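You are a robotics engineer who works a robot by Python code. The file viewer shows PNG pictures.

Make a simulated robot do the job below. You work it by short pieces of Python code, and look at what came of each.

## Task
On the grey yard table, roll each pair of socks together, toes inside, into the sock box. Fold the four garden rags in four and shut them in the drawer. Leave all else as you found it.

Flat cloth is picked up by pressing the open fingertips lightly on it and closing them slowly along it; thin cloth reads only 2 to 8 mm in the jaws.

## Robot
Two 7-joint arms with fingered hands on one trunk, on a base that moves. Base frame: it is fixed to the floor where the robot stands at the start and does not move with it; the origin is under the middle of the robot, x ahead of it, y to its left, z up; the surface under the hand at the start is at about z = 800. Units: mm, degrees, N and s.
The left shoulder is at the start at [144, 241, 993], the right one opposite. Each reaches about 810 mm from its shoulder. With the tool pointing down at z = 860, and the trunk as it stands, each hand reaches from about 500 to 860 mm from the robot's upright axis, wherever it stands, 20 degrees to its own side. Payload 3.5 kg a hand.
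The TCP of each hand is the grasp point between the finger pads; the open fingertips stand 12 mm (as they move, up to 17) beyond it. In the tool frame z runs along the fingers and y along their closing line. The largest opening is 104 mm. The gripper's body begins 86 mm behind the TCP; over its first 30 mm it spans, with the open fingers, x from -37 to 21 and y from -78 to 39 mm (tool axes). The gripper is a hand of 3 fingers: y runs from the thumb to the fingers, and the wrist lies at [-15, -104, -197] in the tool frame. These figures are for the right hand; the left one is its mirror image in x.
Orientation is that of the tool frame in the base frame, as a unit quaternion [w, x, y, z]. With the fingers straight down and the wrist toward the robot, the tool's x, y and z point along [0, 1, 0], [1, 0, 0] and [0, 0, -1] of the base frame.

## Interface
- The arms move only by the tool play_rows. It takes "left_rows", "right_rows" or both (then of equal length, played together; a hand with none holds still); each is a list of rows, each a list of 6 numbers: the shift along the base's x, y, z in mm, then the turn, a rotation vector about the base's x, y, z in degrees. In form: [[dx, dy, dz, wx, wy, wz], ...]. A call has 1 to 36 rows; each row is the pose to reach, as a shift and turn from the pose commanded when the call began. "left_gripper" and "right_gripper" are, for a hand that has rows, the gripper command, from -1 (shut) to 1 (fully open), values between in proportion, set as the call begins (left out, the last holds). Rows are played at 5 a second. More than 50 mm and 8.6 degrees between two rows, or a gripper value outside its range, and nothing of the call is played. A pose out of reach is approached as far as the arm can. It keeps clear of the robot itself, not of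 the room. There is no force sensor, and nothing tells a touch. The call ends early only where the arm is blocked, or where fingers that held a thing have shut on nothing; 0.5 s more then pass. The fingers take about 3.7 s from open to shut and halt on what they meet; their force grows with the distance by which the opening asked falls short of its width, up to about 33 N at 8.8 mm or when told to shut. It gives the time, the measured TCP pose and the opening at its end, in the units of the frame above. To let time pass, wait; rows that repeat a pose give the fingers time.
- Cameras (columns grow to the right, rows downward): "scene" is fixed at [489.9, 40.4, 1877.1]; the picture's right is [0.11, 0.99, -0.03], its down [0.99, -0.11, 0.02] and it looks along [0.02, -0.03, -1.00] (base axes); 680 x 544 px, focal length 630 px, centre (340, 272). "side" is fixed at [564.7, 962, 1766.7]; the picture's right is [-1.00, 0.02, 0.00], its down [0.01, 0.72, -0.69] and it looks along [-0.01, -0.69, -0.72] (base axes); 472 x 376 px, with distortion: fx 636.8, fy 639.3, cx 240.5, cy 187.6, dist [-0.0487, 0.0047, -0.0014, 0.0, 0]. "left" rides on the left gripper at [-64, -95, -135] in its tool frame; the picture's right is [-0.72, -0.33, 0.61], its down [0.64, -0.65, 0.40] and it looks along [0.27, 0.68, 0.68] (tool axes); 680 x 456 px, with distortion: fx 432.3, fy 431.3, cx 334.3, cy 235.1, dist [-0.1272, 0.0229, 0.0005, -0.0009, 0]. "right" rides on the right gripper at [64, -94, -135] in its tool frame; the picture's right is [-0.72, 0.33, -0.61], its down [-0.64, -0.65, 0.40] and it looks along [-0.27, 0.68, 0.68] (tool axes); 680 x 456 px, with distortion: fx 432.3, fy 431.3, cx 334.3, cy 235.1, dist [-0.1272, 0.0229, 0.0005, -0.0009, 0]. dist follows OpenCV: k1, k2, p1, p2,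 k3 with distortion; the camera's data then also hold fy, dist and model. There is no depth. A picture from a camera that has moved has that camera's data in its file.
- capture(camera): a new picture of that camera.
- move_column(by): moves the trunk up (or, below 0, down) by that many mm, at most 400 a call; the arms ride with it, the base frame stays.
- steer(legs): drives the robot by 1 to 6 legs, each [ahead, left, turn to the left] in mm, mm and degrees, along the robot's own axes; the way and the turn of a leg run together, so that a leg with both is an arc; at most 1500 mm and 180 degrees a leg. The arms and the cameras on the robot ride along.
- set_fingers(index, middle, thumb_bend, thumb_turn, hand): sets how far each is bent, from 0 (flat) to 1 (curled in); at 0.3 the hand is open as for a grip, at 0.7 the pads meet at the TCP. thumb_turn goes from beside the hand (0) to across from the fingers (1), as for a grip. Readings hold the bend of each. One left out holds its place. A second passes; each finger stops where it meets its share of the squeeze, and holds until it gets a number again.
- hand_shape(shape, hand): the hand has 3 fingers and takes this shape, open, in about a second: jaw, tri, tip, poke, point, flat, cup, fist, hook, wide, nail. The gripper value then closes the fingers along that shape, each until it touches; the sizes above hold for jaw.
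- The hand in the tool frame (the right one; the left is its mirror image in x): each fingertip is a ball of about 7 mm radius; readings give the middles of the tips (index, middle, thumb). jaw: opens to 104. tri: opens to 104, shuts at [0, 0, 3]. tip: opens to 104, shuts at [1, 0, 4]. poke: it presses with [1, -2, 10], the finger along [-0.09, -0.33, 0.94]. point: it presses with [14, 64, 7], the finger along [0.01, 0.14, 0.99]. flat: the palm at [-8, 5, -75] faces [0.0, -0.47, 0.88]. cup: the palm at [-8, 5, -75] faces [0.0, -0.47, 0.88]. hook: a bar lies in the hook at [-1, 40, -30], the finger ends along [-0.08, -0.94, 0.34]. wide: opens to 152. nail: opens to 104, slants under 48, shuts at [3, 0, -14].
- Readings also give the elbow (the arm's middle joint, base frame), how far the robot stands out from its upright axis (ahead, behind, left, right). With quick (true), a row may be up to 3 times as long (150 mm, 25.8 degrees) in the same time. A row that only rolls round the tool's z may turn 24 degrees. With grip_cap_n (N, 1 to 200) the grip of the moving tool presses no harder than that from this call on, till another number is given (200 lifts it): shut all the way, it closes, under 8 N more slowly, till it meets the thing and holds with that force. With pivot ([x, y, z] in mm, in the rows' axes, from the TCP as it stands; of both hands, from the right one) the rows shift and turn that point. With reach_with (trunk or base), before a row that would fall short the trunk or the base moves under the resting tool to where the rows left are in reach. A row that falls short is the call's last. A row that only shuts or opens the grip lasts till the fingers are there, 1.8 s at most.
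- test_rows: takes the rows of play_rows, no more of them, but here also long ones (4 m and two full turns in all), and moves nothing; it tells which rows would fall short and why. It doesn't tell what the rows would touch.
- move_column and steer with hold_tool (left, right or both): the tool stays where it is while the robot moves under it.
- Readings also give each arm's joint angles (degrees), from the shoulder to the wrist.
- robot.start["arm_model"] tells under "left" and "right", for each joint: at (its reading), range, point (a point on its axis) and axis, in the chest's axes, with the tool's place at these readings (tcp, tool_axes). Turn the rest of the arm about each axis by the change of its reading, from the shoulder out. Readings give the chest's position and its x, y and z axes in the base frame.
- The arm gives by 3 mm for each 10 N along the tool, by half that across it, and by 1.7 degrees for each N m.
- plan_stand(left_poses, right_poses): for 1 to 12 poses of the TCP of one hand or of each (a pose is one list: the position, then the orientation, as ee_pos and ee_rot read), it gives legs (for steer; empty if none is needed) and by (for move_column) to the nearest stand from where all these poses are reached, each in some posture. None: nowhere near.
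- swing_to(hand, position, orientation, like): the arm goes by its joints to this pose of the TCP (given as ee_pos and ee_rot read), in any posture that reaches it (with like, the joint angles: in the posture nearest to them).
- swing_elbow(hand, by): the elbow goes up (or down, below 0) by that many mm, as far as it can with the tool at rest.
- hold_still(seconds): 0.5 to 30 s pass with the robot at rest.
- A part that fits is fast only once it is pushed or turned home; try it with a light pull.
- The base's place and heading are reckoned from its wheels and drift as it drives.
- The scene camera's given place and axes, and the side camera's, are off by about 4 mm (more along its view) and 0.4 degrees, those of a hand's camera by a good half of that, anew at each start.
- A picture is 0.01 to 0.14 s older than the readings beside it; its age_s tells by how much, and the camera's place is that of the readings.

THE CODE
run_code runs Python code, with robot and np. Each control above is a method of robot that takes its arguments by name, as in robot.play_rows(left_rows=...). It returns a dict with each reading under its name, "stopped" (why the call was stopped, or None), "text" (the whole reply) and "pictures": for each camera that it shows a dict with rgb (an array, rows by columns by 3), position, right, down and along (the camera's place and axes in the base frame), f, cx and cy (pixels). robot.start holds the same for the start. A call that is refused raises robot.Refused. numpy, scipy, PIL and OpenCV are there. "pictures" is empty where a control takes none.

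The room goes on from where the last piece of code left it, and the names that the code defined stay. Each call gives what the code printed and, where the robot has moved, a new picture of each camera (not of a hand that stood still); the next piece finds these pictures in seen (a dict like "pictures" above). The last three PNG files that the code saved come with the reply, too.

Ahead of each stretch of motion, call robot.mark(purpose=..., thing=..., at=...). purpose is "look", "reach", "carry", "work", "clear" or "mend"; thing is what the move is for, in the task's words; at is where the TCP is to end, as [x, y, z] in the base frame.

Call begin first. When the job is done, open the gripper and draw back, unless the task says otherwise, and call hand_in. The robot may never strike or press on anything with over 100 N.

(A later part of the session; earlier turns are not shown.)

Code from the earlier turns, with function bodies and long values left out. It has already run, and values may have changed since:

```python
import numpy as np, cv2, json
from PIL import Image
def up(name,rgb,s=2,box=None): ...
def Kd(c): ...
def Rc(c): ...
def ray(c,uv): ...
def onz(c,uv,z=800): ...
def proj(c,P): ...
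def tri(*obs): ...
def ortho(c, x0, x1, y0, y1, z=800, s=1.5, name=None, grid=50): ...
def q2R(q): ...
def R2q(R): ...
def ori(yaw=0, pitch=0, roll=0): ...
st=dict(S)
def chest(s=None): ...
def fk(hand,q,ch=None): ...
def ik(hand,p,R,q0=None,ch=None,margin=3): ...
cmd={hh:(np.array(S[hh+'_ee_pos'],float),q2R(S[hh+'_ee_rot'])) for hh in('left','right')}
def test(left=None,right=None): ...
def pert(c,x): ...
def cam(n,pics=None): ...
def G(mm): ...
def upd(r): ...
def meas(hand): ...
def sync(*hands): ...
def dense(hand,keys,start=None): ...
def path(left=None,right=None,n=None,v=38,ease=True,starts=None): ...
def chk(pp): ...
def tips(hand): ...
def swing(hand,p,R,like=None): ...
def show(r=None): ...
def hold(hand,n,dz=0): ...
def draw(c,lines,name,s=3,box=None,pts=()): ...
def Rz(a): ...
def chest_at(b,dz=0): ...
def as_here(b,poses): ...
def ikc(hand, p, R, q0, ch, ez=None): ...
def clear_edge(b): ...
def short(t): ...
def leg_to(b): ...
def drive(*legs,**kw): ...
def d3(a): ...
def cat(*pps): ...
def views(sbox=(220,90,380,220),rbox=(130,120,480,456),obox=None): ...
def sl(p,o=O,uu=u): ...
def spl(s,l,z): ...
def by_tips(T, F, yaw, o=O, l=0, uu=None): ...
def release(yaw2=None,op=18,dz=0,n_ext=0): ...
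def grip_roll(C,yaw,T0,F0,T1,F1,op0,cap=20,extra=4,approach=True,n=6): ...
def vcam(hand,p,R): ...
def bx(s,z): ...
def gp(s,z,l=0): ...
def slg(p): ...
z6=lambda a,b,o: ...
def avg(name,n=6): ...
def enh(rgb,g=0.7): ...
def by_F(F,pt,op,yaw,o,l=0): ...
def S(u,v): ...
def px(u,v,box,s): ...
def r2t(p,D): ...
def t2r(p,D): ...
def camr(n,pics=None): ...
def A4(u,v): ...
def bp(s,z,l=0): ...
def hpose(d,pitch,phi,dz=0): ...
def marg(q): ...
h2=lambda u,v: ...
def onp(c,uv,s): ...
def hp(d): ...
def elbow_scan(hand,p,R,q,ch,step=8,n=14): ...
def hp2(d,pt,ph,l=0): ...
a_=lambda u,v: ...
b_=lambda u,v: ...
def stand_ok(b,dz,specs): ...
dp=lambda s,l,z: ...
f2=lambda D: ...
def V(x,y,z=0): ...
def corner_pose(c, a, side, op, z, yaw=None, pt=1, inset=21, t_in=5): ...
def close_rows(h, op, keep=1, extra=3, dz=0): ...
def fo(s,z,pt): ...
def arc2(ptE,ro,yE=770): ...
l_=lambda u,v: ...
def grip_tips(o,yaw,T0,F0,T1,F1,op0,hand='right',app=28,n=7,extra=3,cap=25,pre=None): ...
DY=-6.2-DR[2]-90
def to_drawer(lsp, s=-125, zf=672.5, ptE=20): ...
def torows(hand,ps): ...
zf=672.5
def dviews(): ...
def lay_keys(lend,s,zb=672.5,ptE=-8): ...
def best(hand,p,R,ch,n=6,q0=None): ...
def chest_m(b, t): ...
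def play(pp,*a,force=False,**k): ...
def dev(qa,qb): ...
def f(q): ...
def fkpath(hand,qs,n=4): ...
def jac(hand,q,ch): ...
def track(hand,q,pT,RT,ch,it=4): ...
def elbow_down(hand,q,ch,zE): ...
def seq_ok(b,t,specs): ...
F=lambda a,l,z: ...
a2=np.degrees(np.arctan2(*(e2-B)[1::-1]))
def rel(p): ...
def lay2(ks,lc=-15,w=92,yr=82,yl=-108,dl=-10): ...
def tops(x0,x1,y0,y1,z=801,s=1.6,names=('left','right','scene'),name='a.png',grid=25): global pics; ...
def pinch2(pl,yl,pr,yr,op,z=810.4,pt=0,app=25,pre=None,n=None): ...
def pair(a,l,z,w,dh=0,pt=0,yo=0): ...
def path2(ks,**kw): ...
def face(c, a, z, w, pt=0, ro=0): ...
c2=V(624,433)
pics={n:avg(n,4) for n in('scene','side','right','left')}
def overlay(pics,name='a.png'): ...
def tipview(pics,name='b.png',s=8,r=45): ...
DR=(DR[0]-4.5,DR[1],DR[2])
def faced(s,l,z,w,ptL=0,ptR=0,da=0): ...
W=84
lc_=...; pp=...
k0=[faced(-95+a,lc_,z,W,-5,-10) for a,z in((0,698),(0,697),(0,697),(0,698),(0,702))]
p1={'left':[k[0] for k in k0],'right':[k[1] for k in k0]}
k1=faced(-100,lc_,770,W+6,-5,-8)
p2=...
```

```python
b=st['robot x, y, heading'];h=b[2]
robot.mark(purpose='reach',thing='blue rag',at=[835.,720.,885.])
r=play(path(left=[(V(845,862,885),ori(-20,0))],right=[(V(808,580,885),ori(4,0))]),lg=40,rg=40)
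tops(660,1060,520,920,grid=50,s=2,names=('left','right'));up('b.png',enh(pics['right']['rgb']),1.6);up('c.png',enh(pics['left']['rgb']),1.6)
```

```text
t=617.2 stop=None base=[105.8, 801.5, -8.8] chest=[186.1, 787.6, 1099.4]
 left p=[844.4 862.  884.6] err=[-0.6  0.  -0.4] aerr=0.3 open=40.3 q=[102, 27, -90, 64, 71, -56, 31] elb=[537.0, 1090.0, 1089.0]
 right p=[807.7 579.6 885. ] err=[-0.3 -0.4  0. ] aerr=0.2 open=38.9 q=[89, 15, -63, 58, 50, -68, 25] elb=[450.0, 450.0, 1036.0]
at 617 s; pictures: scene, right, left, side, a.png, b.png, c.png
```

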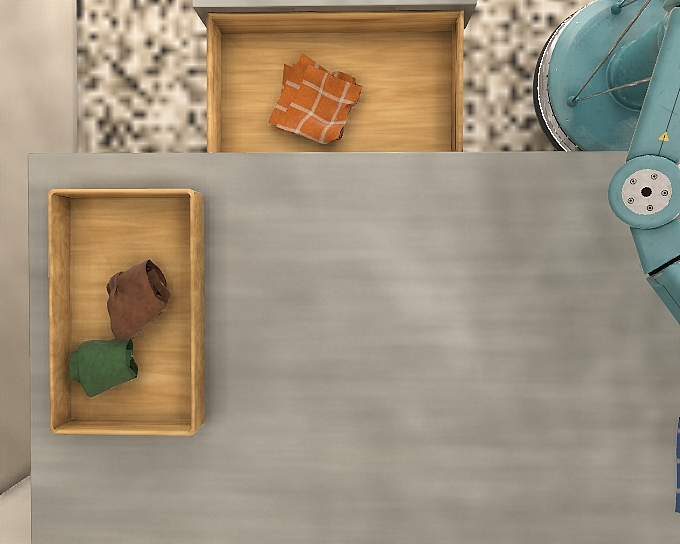

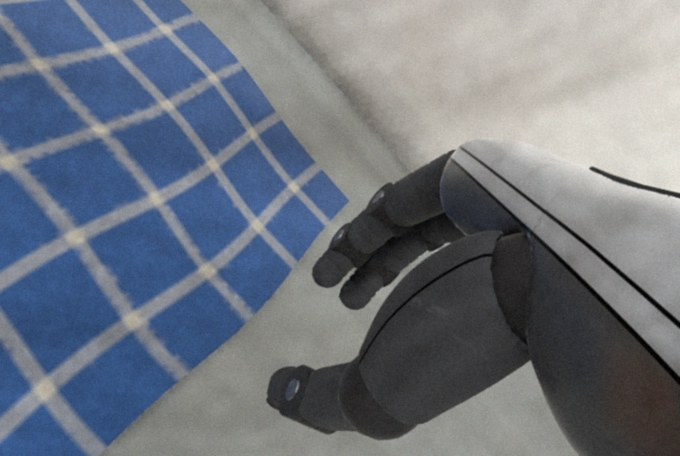

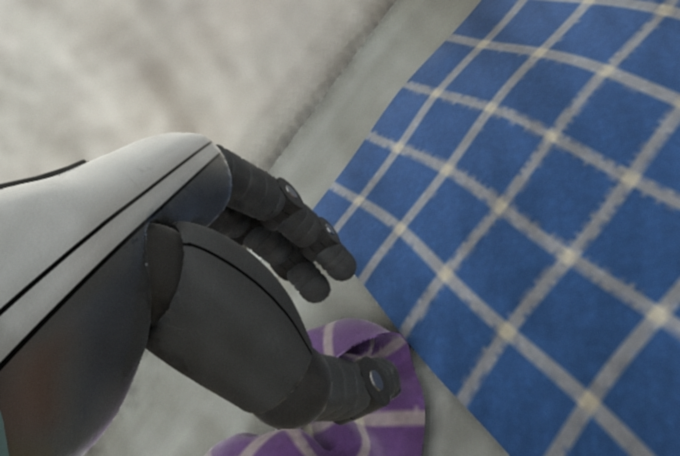

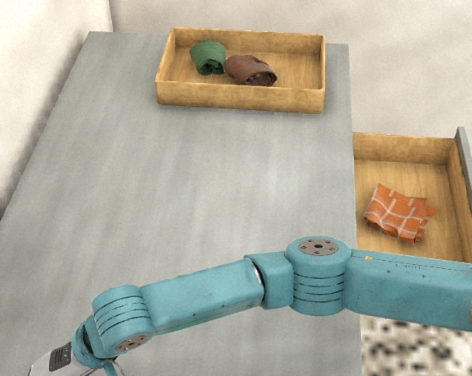

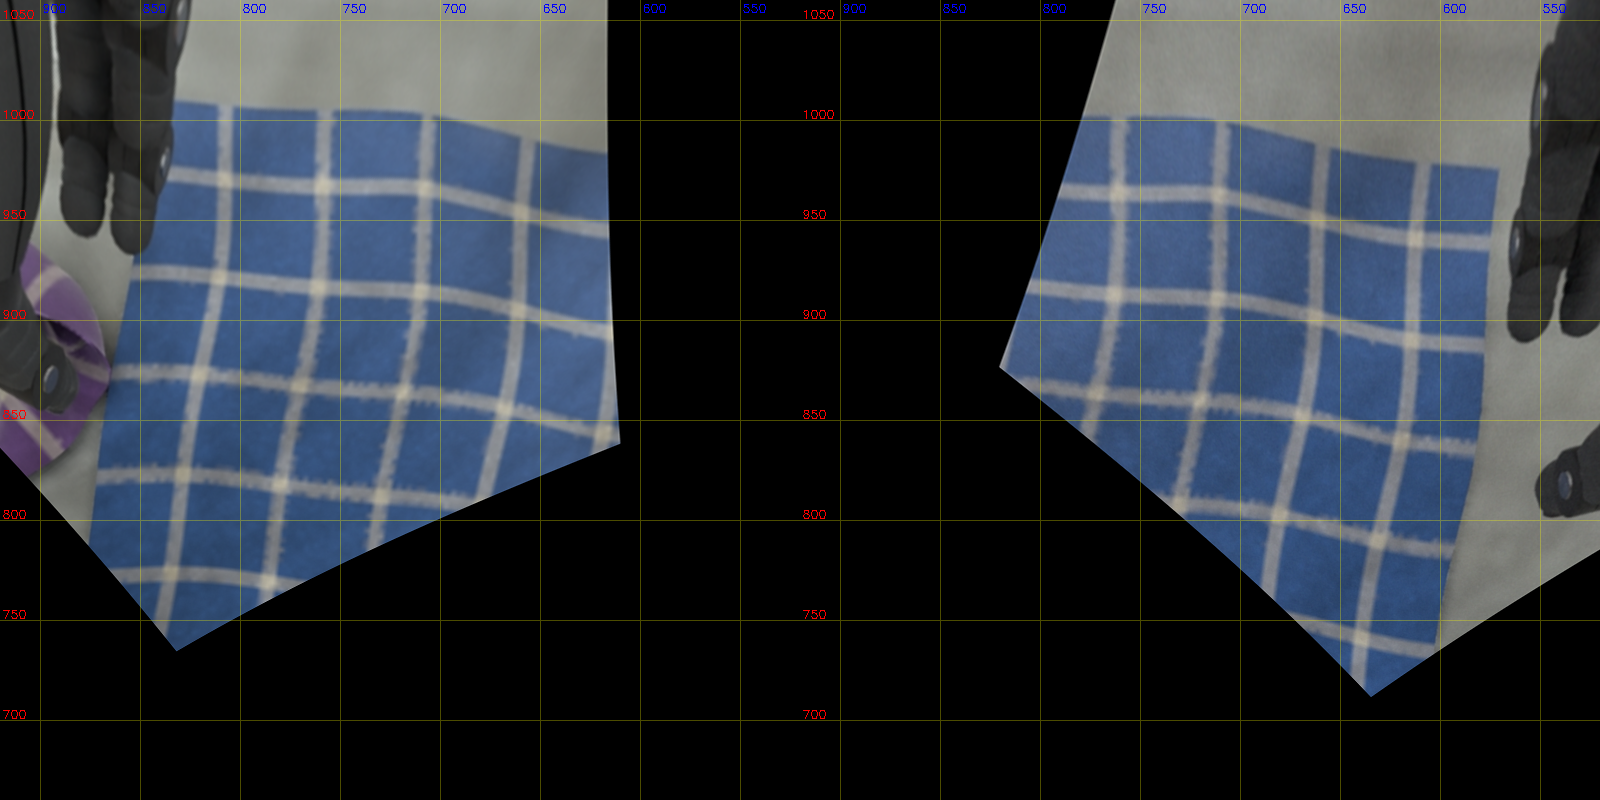

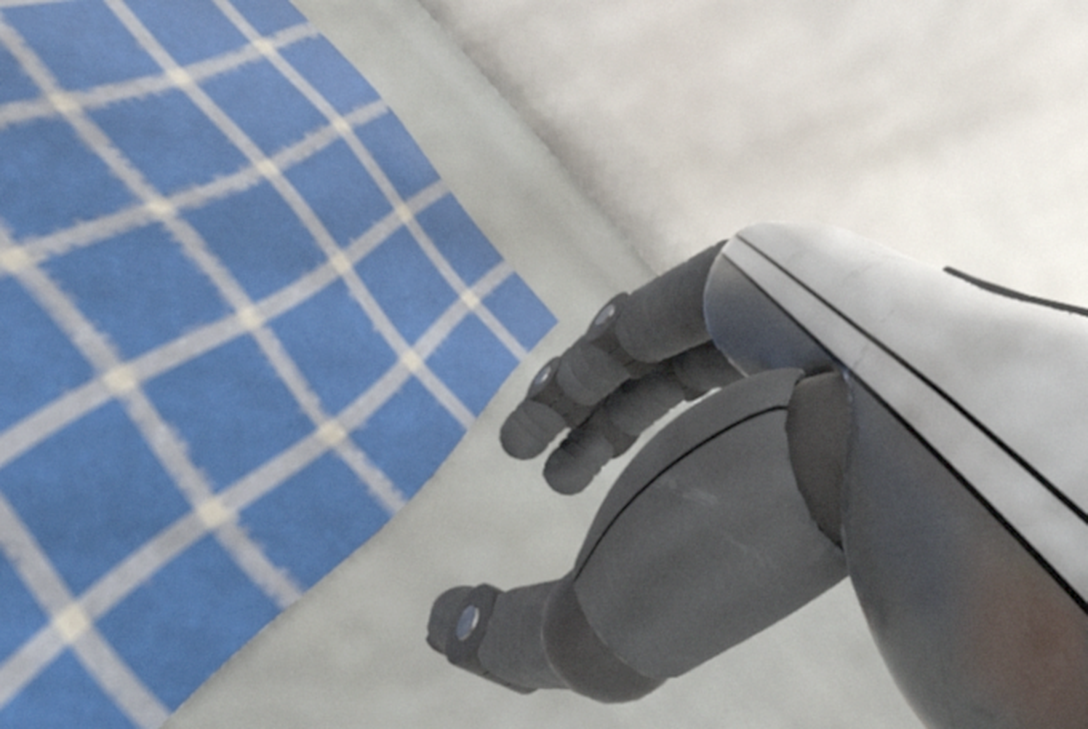

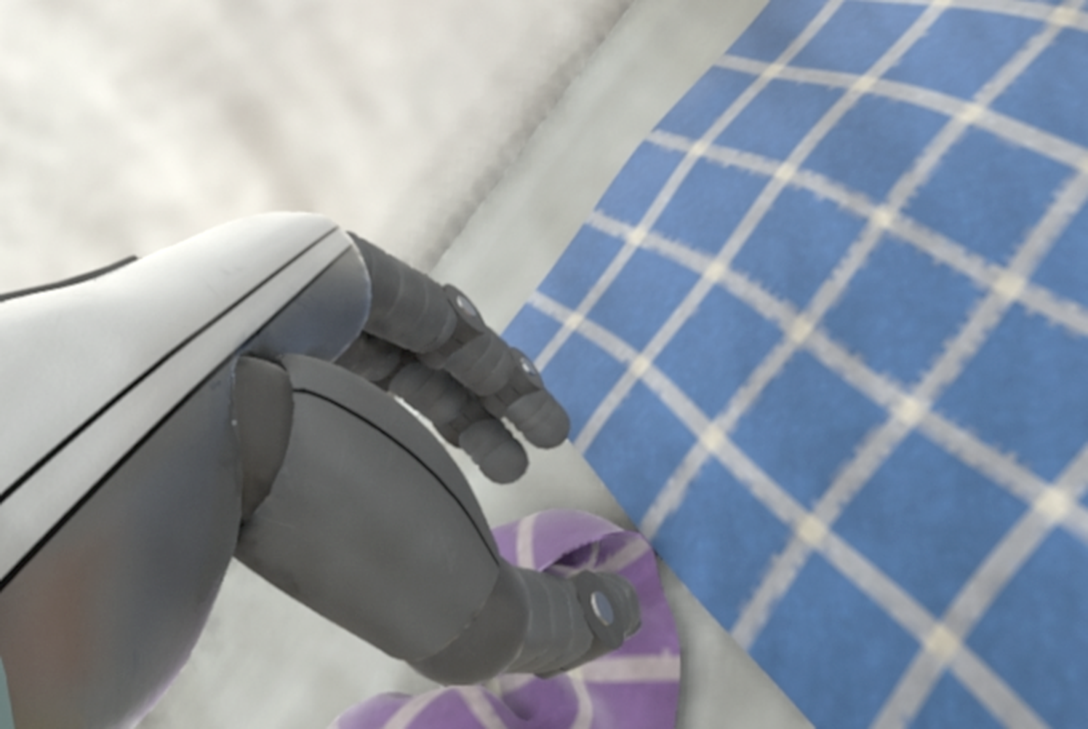

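```python
robot.mark(purpose='reach',thing='blue rag',at=[854.,722.,811.])
PLm,PRm=V(871,842),V(838,603)
pinch2(PLm,-8,PRm,-7,40,z=810.4,app=22,n=6)
c=(PLm+PRm)/2;a0,l0=rel(c+V(0,0,0))[:2];w=np.linalg.norm(PLm-PRm);print(a0,l0,w)
robot.mark(purpose='work',thing='blue rag',at=[float(x) for x in F(520,-10,824)])
r=play(path2([pair(a0-4,l0,870,w,1),pair(705,0,970,w+1,0,4,3)],v=28))
up('b.png',enh(avg('right',2)['rgb']),1.2);up('c.png',enh(avg('left',2)['rgb']),1.2)
```

```text
left [ 0.1 -0.1  1.6] [807.8 807.9 808.8] 40.6
right [-0.3 -0.6  2.5] [808.5 808.7 809.8] 39.5
left 0.0 [[-6.2, 4.8, 5.4], [8.9, 3.1, 4.2], [-0.3, -9.7, 4.2]]
right 0.0 [[6.4, 2.8, 3.7], [-9.6, 1.5, 5.2], [-0.1, -9.0, 4.4]]
752.0 37.0 241.26748641290231
t=625.7 stop=None base=[105.8, 801.5, -8.8] chest=[186.3, 787.5, 1099.1]
 left p=[820.7 813.  970. ] err=[-0.3 -0.3 -0. ] aerr=0.2 open=0.0 q=[111, 23, -91, 73, 65, -67, 52] elb=[538.0, 1072.0, 1135.0]
 right p=[783.9 573.  970.6] err=[-0.1 -0.8  0.6] aerr=0.2 open=0.0 q=[95, 20, -62, 73, 46, -81, 42] elb=[445.0, 425.0, 1066.0]
at 627 s; pictures: scene, right, left, side, b.png, c.png
```

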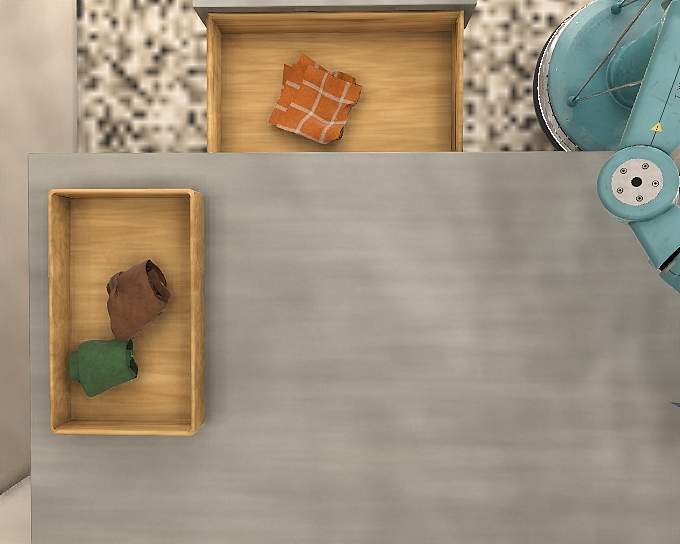

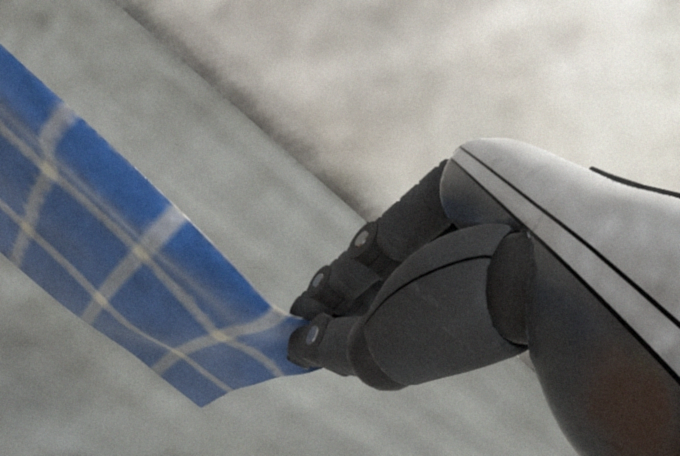

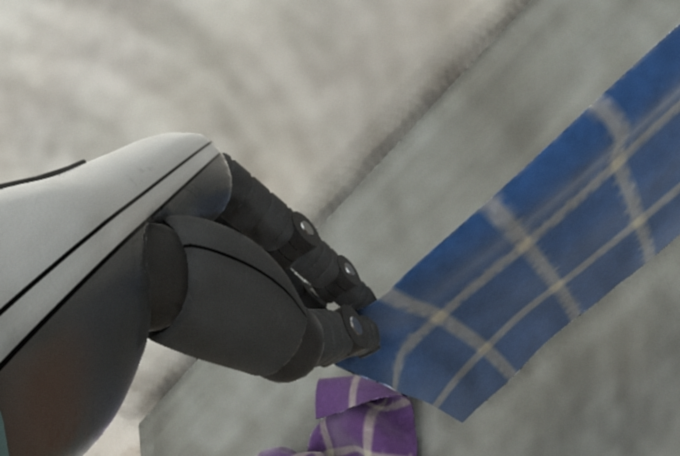

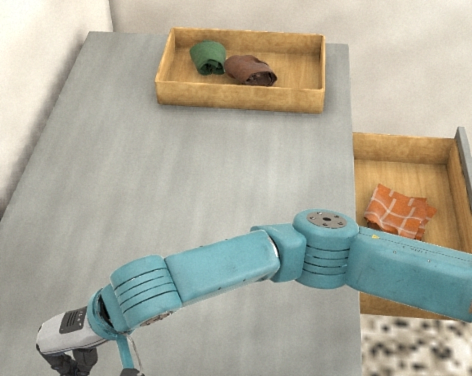

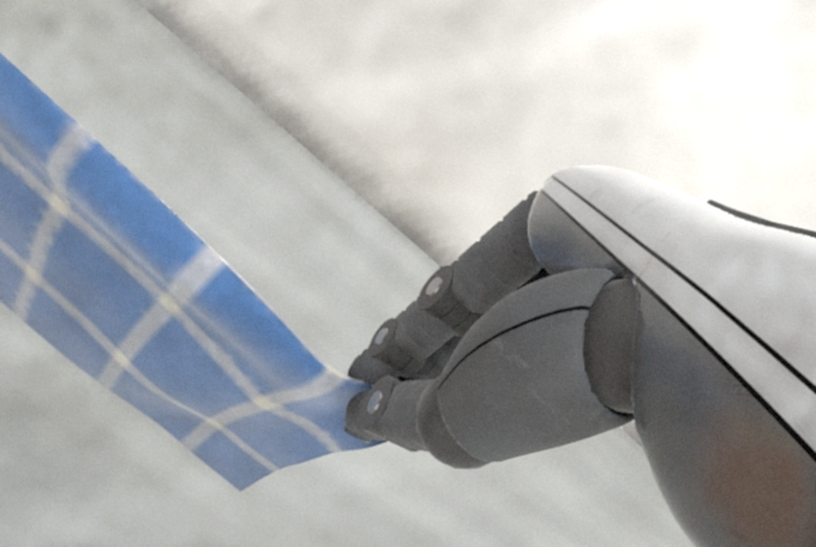

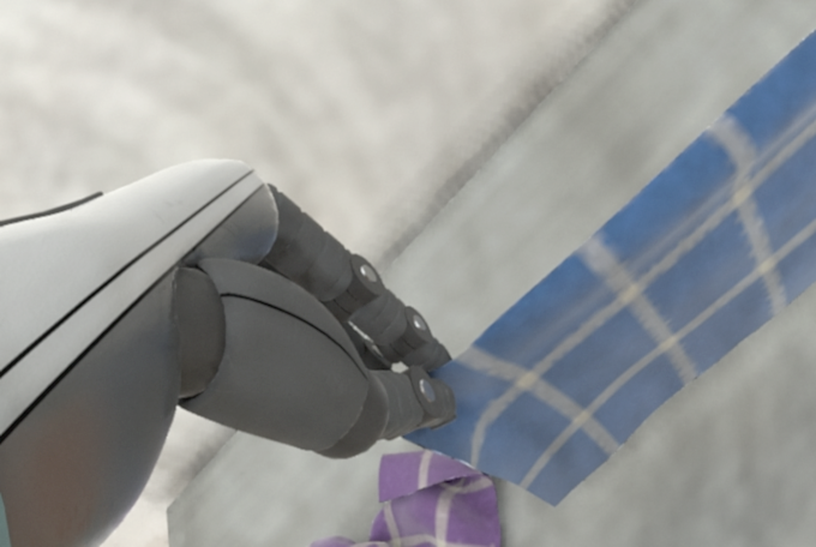

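```python
def lay_strip(w,l=-15,aE=515,dh=-5,thing='rag'):
    ks=[pair(aE+152,l*.7,948,w,dh*.7,8,4),pair(aE+120,l,905,w,dh,12,4),pair(aE+62,l,858,w,dh,12,4),pair(aE,l,824,w,dh,8,4)]
    r=play(path2(ks,v=24),quiet=True)
    k0=[pair(aE-a,l,z,w,dh,8,4) for a,z in((3,823),(7,822),(11,822),(15,822),(18,826))]
    p1={'left':[k[0] for k in k0],'right':[k[1] for k in k0]}
    p2=path(left=[(k0[-1][0][0]+V(0,0,45),ori(h+dh-8,4)),(F(aE+22,l+95,895),ori(h+dh-72,0))],right=[(k0[-1][1][0]+V(0,0,45),ori(h+dh+8,4)),(F(aE+75,l-110,900),ori(h+dh+72,0))],starts={'left':k0[-1][0],'right':k0[-1][1]})
    robot.mark(purpose='reach',thing=thing,at=[float(x) for x in F(aE+50,l,897)])
    return play(cat(p1,p2),lg=56,rg=48)
r=lay_strip(w+1,thing='blue rag')
tops(540,820,530,890,grid=25,s=2.4,z=805,names=('left','right'));up('b.png',enh(pics['right']['rgb']),1.6);up('c.png',enh(pics['left']['rgb']),1.6)
```

```text
t=633.6 stop=None base=[105.8, 801.5, -8.8] chest=[186.1, 787.6, 1099.3]
 left p=[648.1 798.4 895. ] err=[-0.6  0.1  0. ] aerr=0.2 open=56.3 q=[104, 38, -92, 96, 105, -54, -24] elb=[517.0, 1147.0, 1099.0]
 right p=[670.  586.8 900.3] err=[ 0.3 -0.8  0.3] aerr=0.3 open=48.2 q=[85, 36, -61, 87, 88, -72, -23] elb=[393.0, 354.0, 1027.0]
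at 634 s; pictures: scene, right, left, side, a.png, b.png, c.png
```

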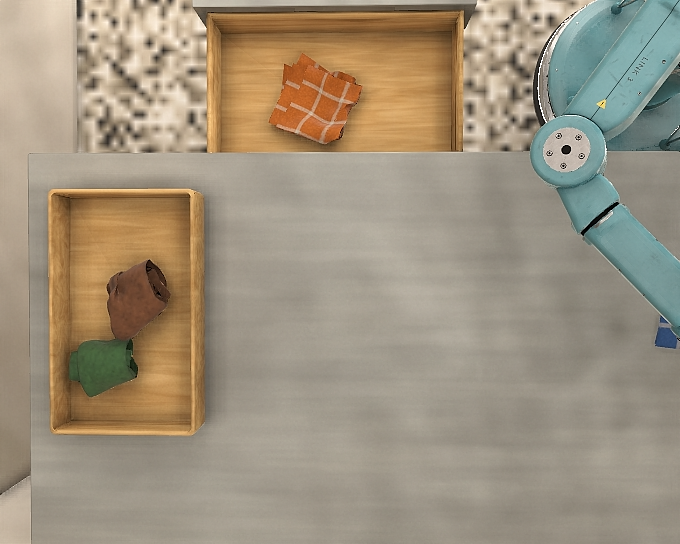

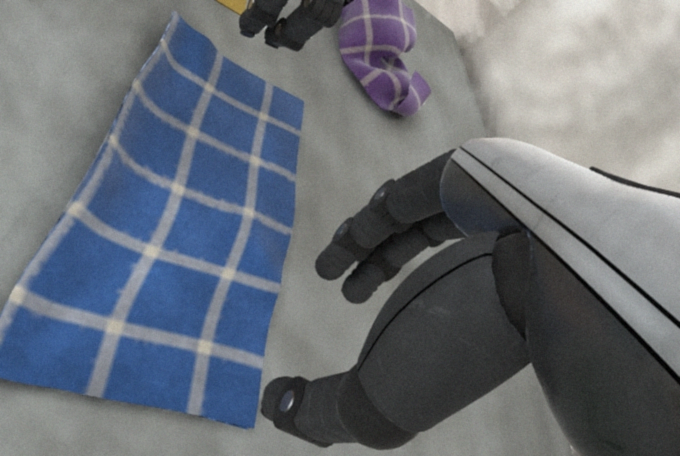

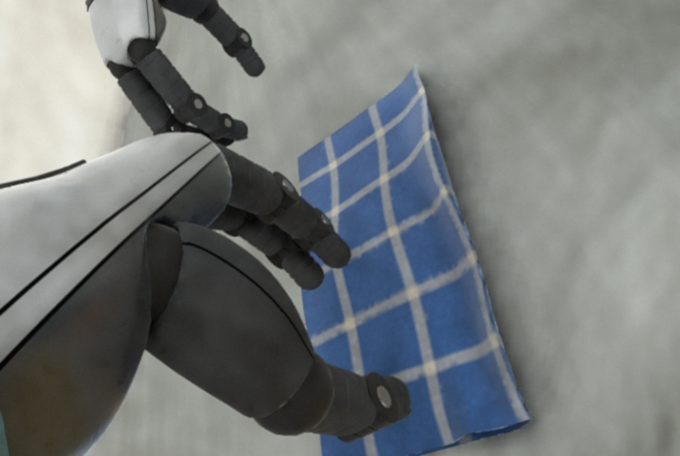

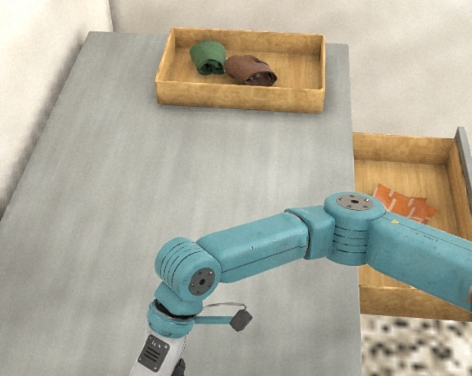

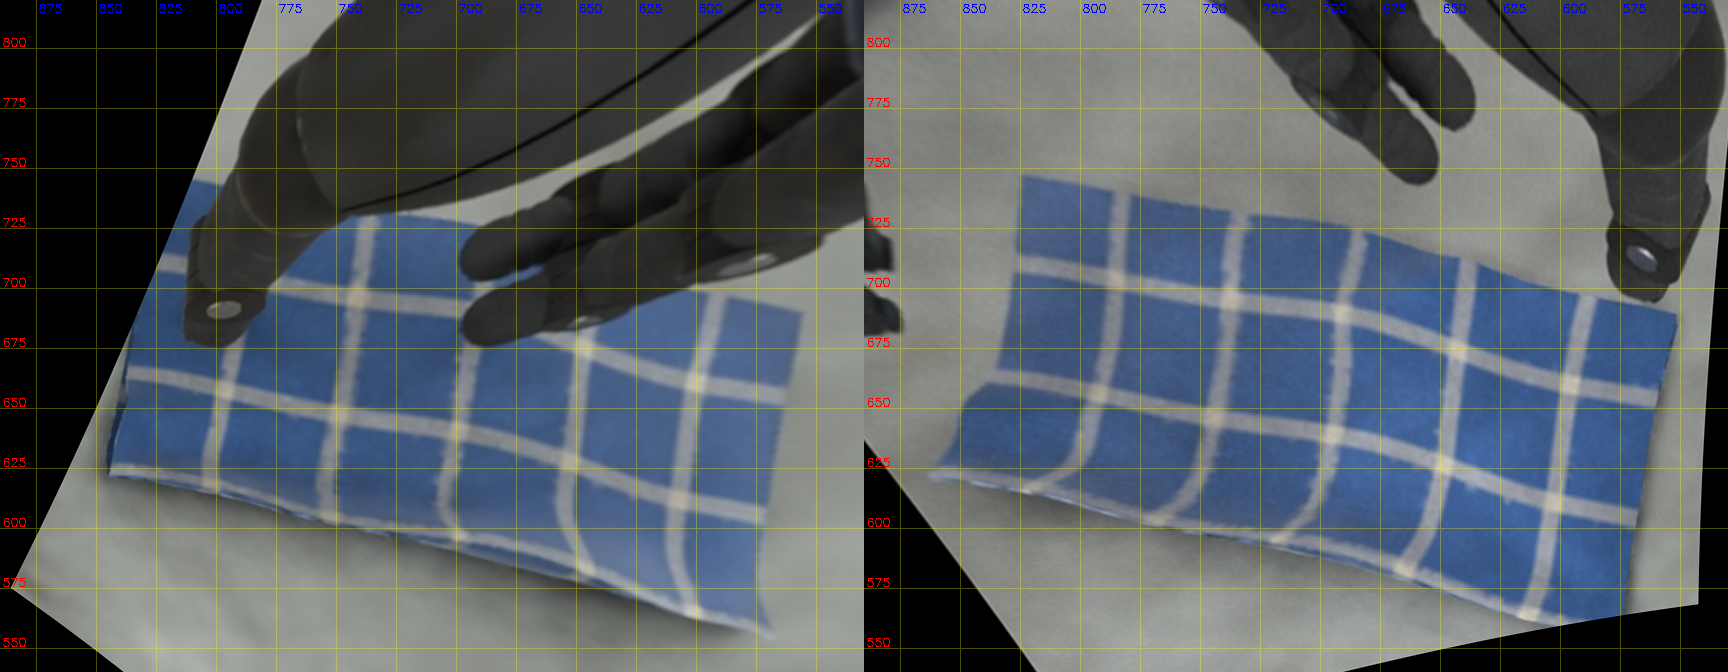

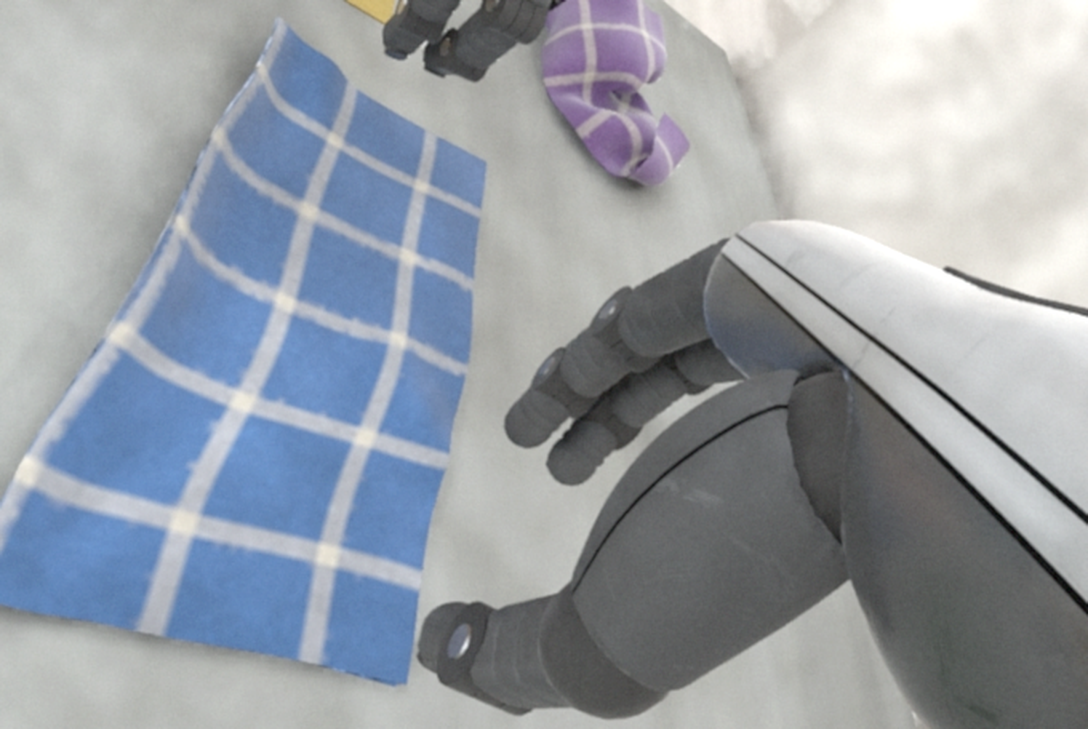

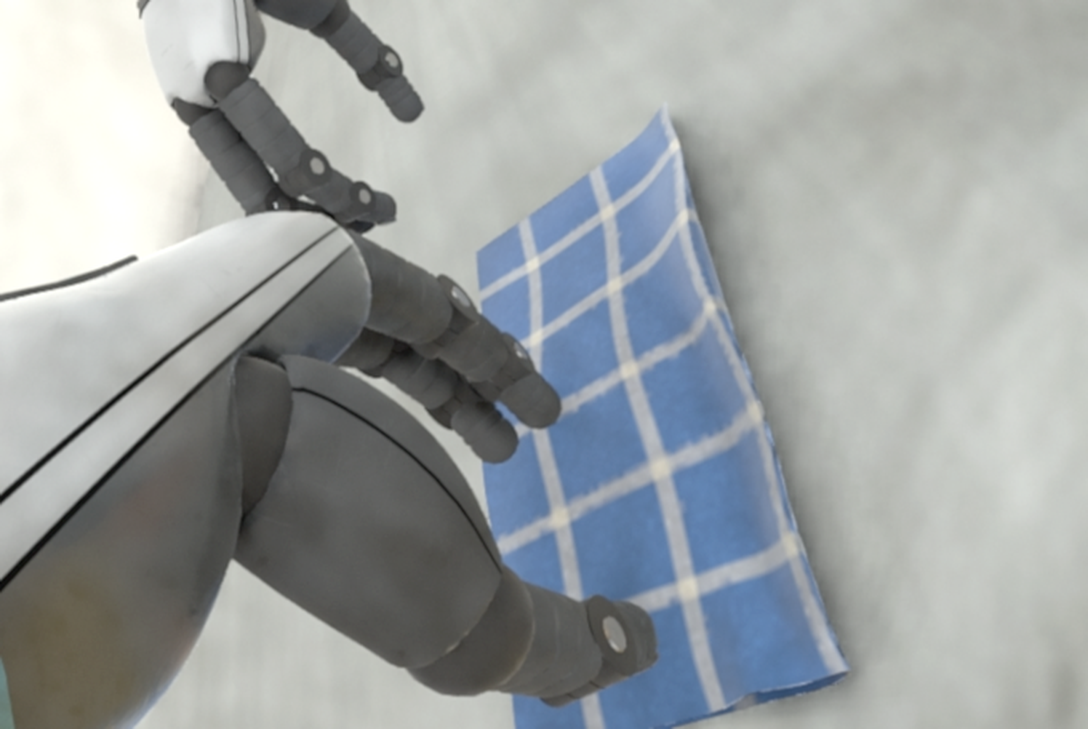

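```python
def second(PL,PR,opL=64,opR=50,thing='rag',zl=810.6,zr=811):
    global c2,W,a2
    PL,PR=V(*PL),V(*PR);c2=(PL+PR)/2;W=np.linalg.norm(PR-PL);a2=np.degrees(np.arctan2(*(PR-PL)[1::-1]))
    robot.mark(purpose='reach',thing=thing,at=[float(c2[0]),float(c2[1]),811.])
    k=face(c2,a2,850,W);e=face(c2,a2,811,W)
    ks=[((k[0][0]+d3(a2+90)*22+V(0,0,12),k[0][1]),(k[1][0]-d3(a2+90)*22+V(0,0,12),k[1][1])),face(c2,a2,836,W),((V(*PL[:2],zl),e[0][1]),(V(*PR[:2],zr),e[1][1]))]
    r=play(path2(ks,v=22),lg=opL,rg=opR,quiet=True)
    for k in('left','right'): print(k,(meas(k)[0]-cmd[k][0]).round(1),tips(k)[:,2].round(1),st[k+'_opening'])
    N=int(np.ceil(max(opL,opR)/5.6))+3
    r=play({'left':hold('left',N),'right':hold('right',N)},lg=0,rg=0,grip_cap_n=25,quiet=True)
    for k in('left','right'): print(k,st[k+'_opening'],np.round(st[k+'_fingertips'],1).tolist())
second((622,700),(701,688),thing='blue rag')
up('b.png',enh(avg('right',2)['rgb']),1.6);up('c.png',enh(avg('left',2)['rgb']),1.6)
```

```text
left [-0.2 -0.2  1.8] [808.7 807.6 809.3] 63.3
right [ 0.1 -0.9  2.6] [809.9 810.  809.5] 49.6
left 0.0 [[-6.1, 1.8, 3.6], [6.6, 4.4, 3.8], [0.5, -13.3, 3.0]]
right 0.0 [[5.6, 0.6, 4.5], [-11.1, 1.9, 4.0], [0.7, -14.2, 3.3]]
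at 642 s; pictures: scene, right, left, side, b.png, c.png
```

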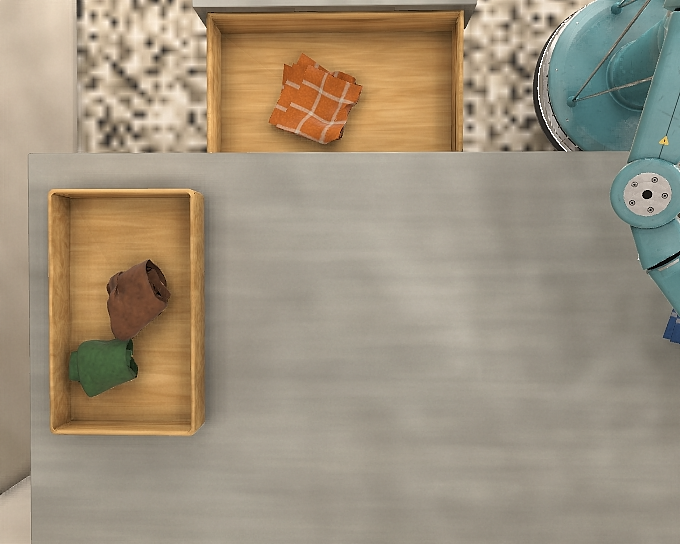

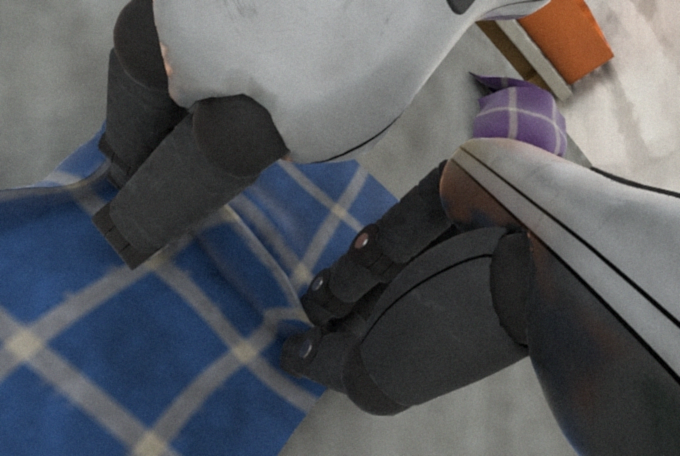

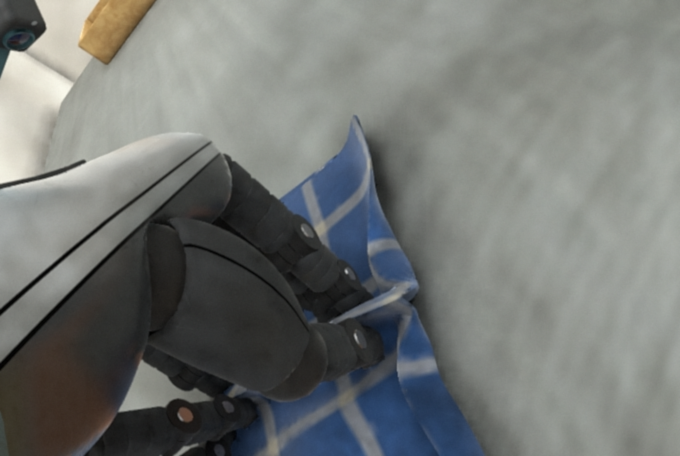

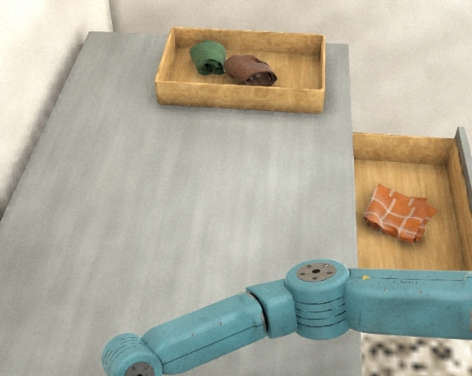

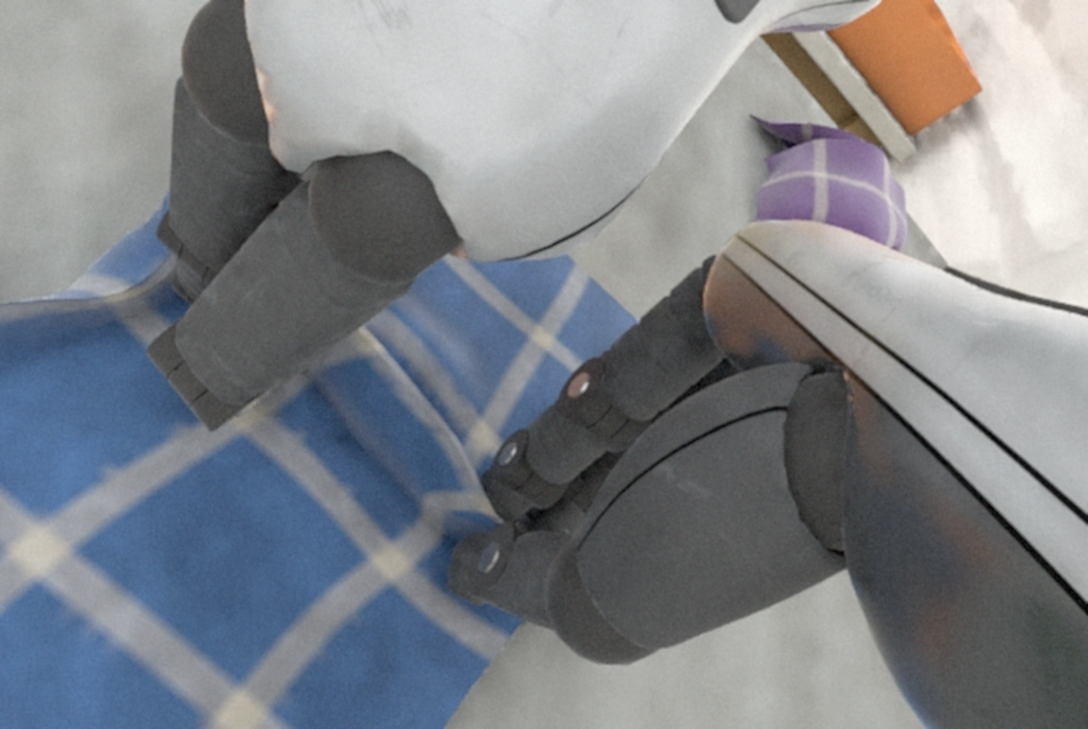

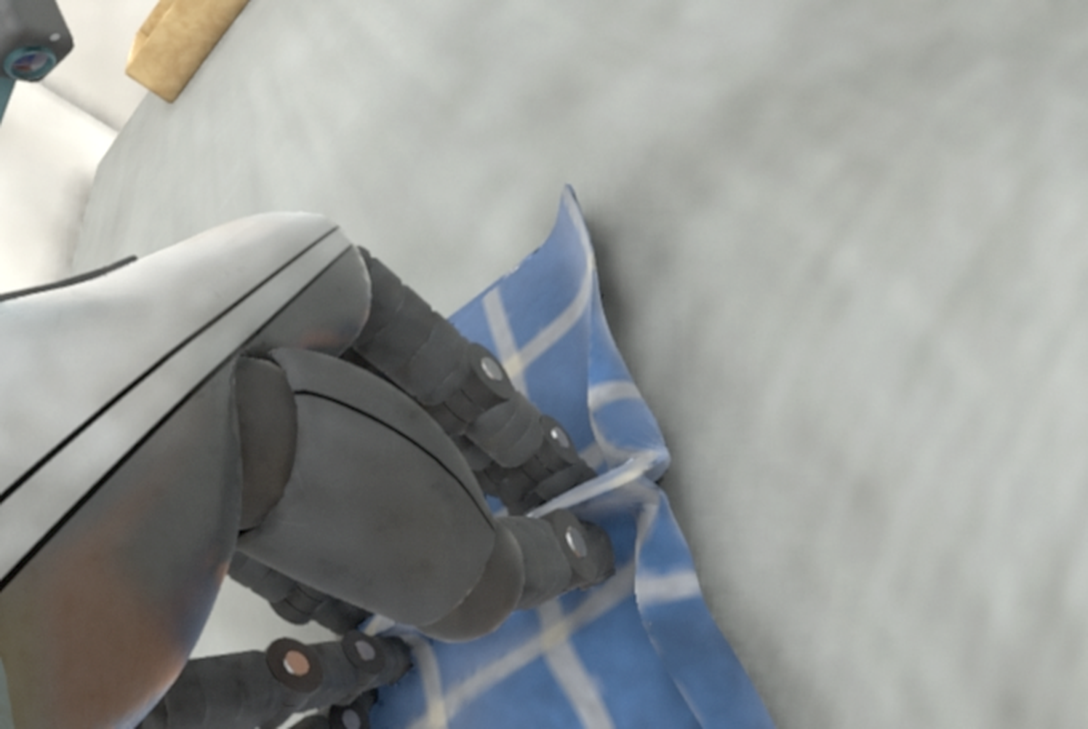

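```python
robot.mark(purpose='work',thing='blue rag',at=[float(x) for x in F(520,-10,955)])
r=play(path2([face(c2,a2,870,W),face(F(520,-10,0),h-10,955,W)],v=25))
up('b.png',enh(avg('right',2)['rgb']),1.6);up('c.png',enh(avg('left',2)['rgb']),1.6)
```

```text
t=644.9 stop=None base=[105.8, 801.5, -8.8] chest=[186.2, 787.6, 1099.4]
 left p=[580.2 723.9 955.1] err=[-0.1 -0.9  0.1] aerr=0.3 open=0.0 q=[108, 25, -85, 93, 115, -66, -35] elb=[538.0, 1079.0, 1119.0]
 right p=[655.7 698.1 955. ] err=[-0.3 -1.   0. ] aerr=0.2 open=0.0 q=[93, 22, -63, 83, 91, -77, -22] elb=[441.0, 417.0, 1057.0]
at 648 s; pictures: scene, right, left, side, b.png, c.png
```

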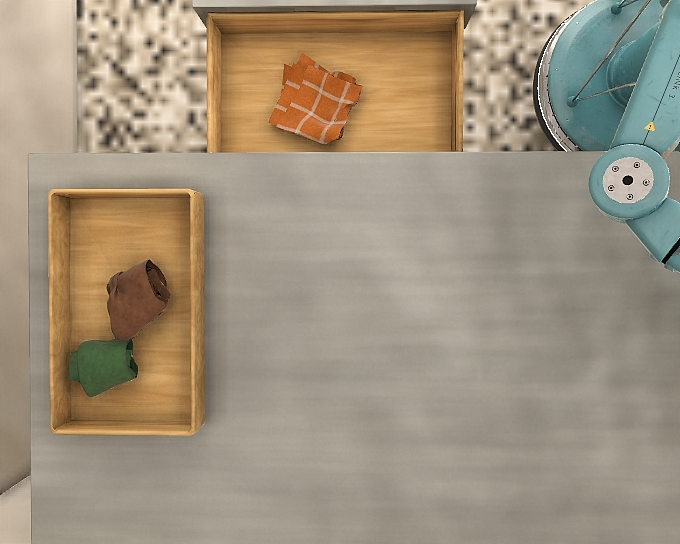

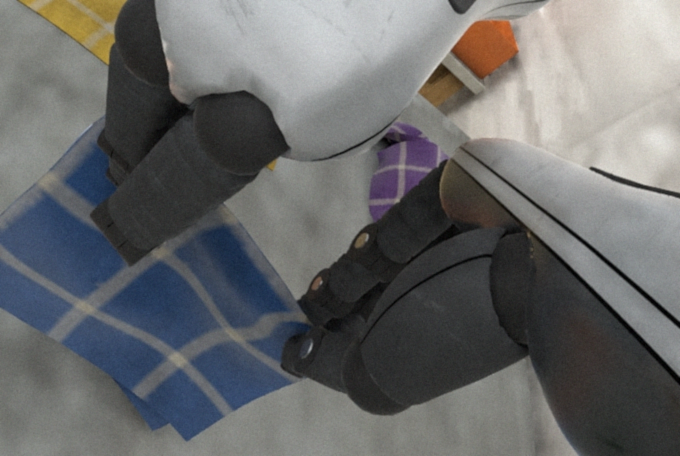

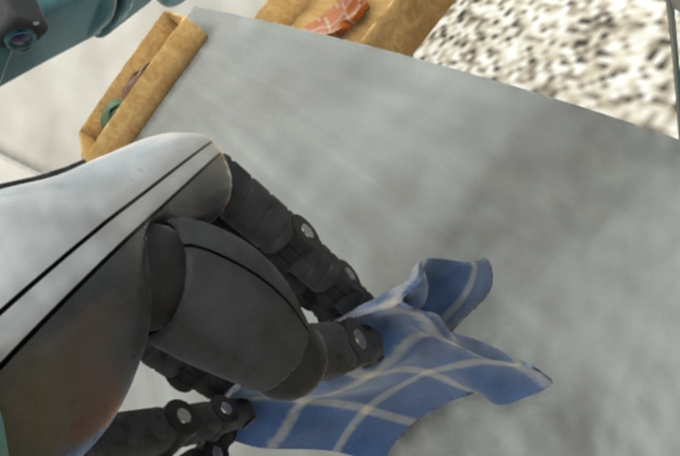

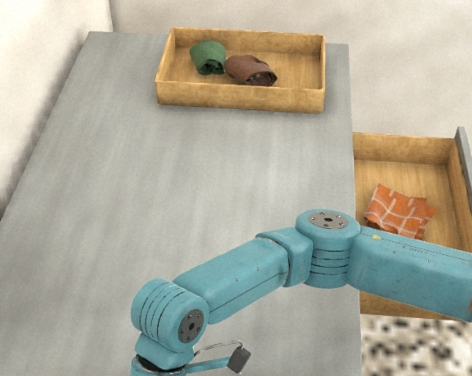

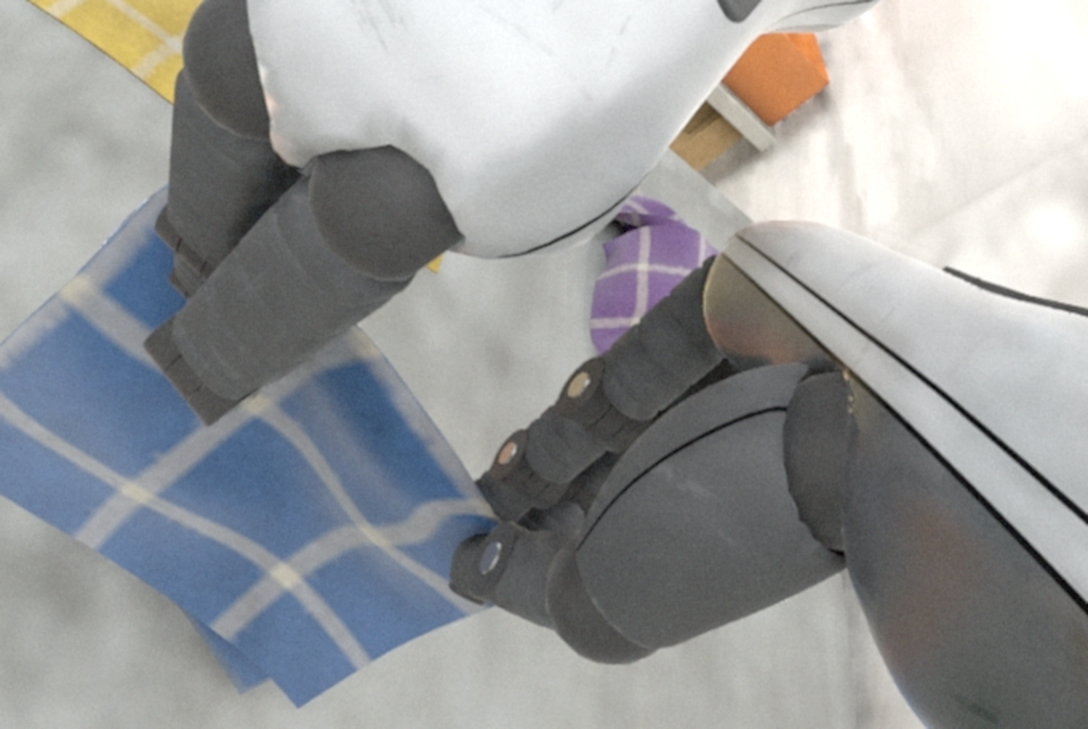

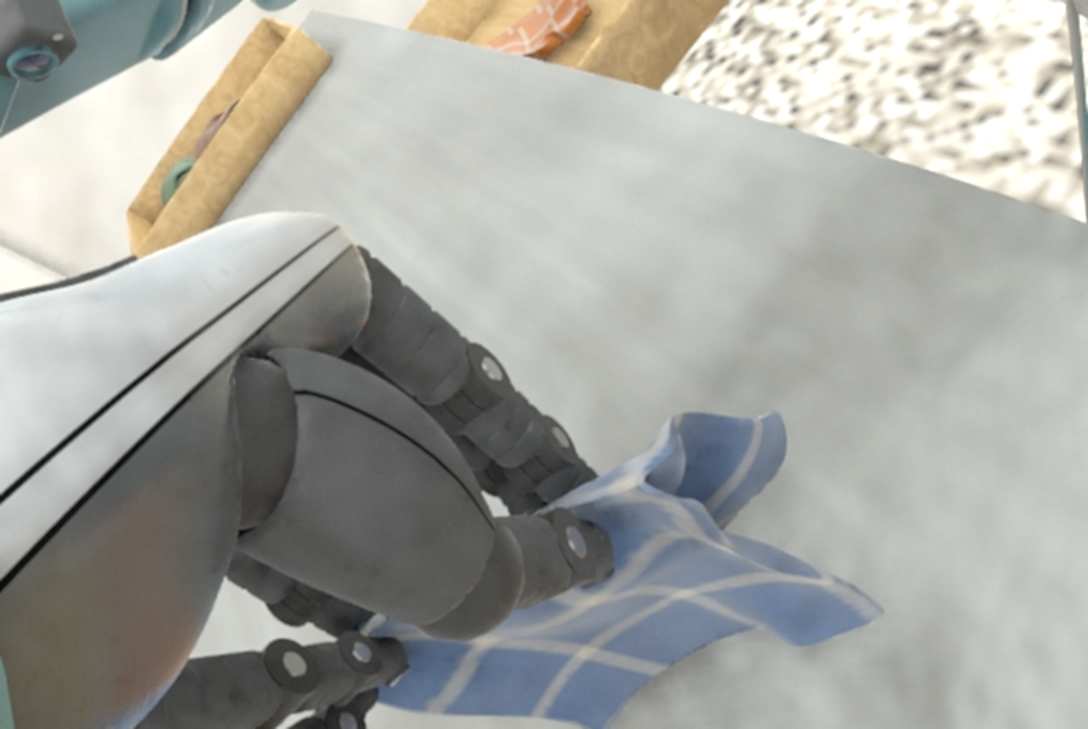

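```python
robot.mark(purpose='carry',thing='blue rag',at=[float(x) for x in dp(-150,135,955)])
r=drive(leg_to((88,685,-79)))
pics={n:avg(n,3) for n in('scene','side','right','left')}
overlay(pics,'o1.png');im=Image.open('o1.png');im.crop((0,0,1020,684)).save('a.png');im.crop((1020,0,2040,684)).save('b.png');tipview(pics,'c.png')
```

```text
t=652.1 stop=None base=[87.8, 684.0, -75.4] chest=[110.8, 604.0, 1099.4]
 left p=[206.5 216.4 955.2] err=[0. 0. 0.] aerr=0.0 open=0.0 q=[107, 25, -85, 93, 115, -65, -35] elb=[518.0, 395.0, 1118.0]
 right p=[212.6 137.1 955.1] err=[0. 0. 0.] aerr=0.0 open=0.0 q=[93, 22, -63, 83, 91, -77, -22] elb=[-130.0, 224.0, 1057.0]
side (np.int64(393), np.int64(138), np.int64(483), np.int64(228))
scene (np.int64(375), np.int64(1), np.int64(465), np.int64(91))
at 659 s; pictures: scene, right, left, side, a.png, b.png, c.png
```

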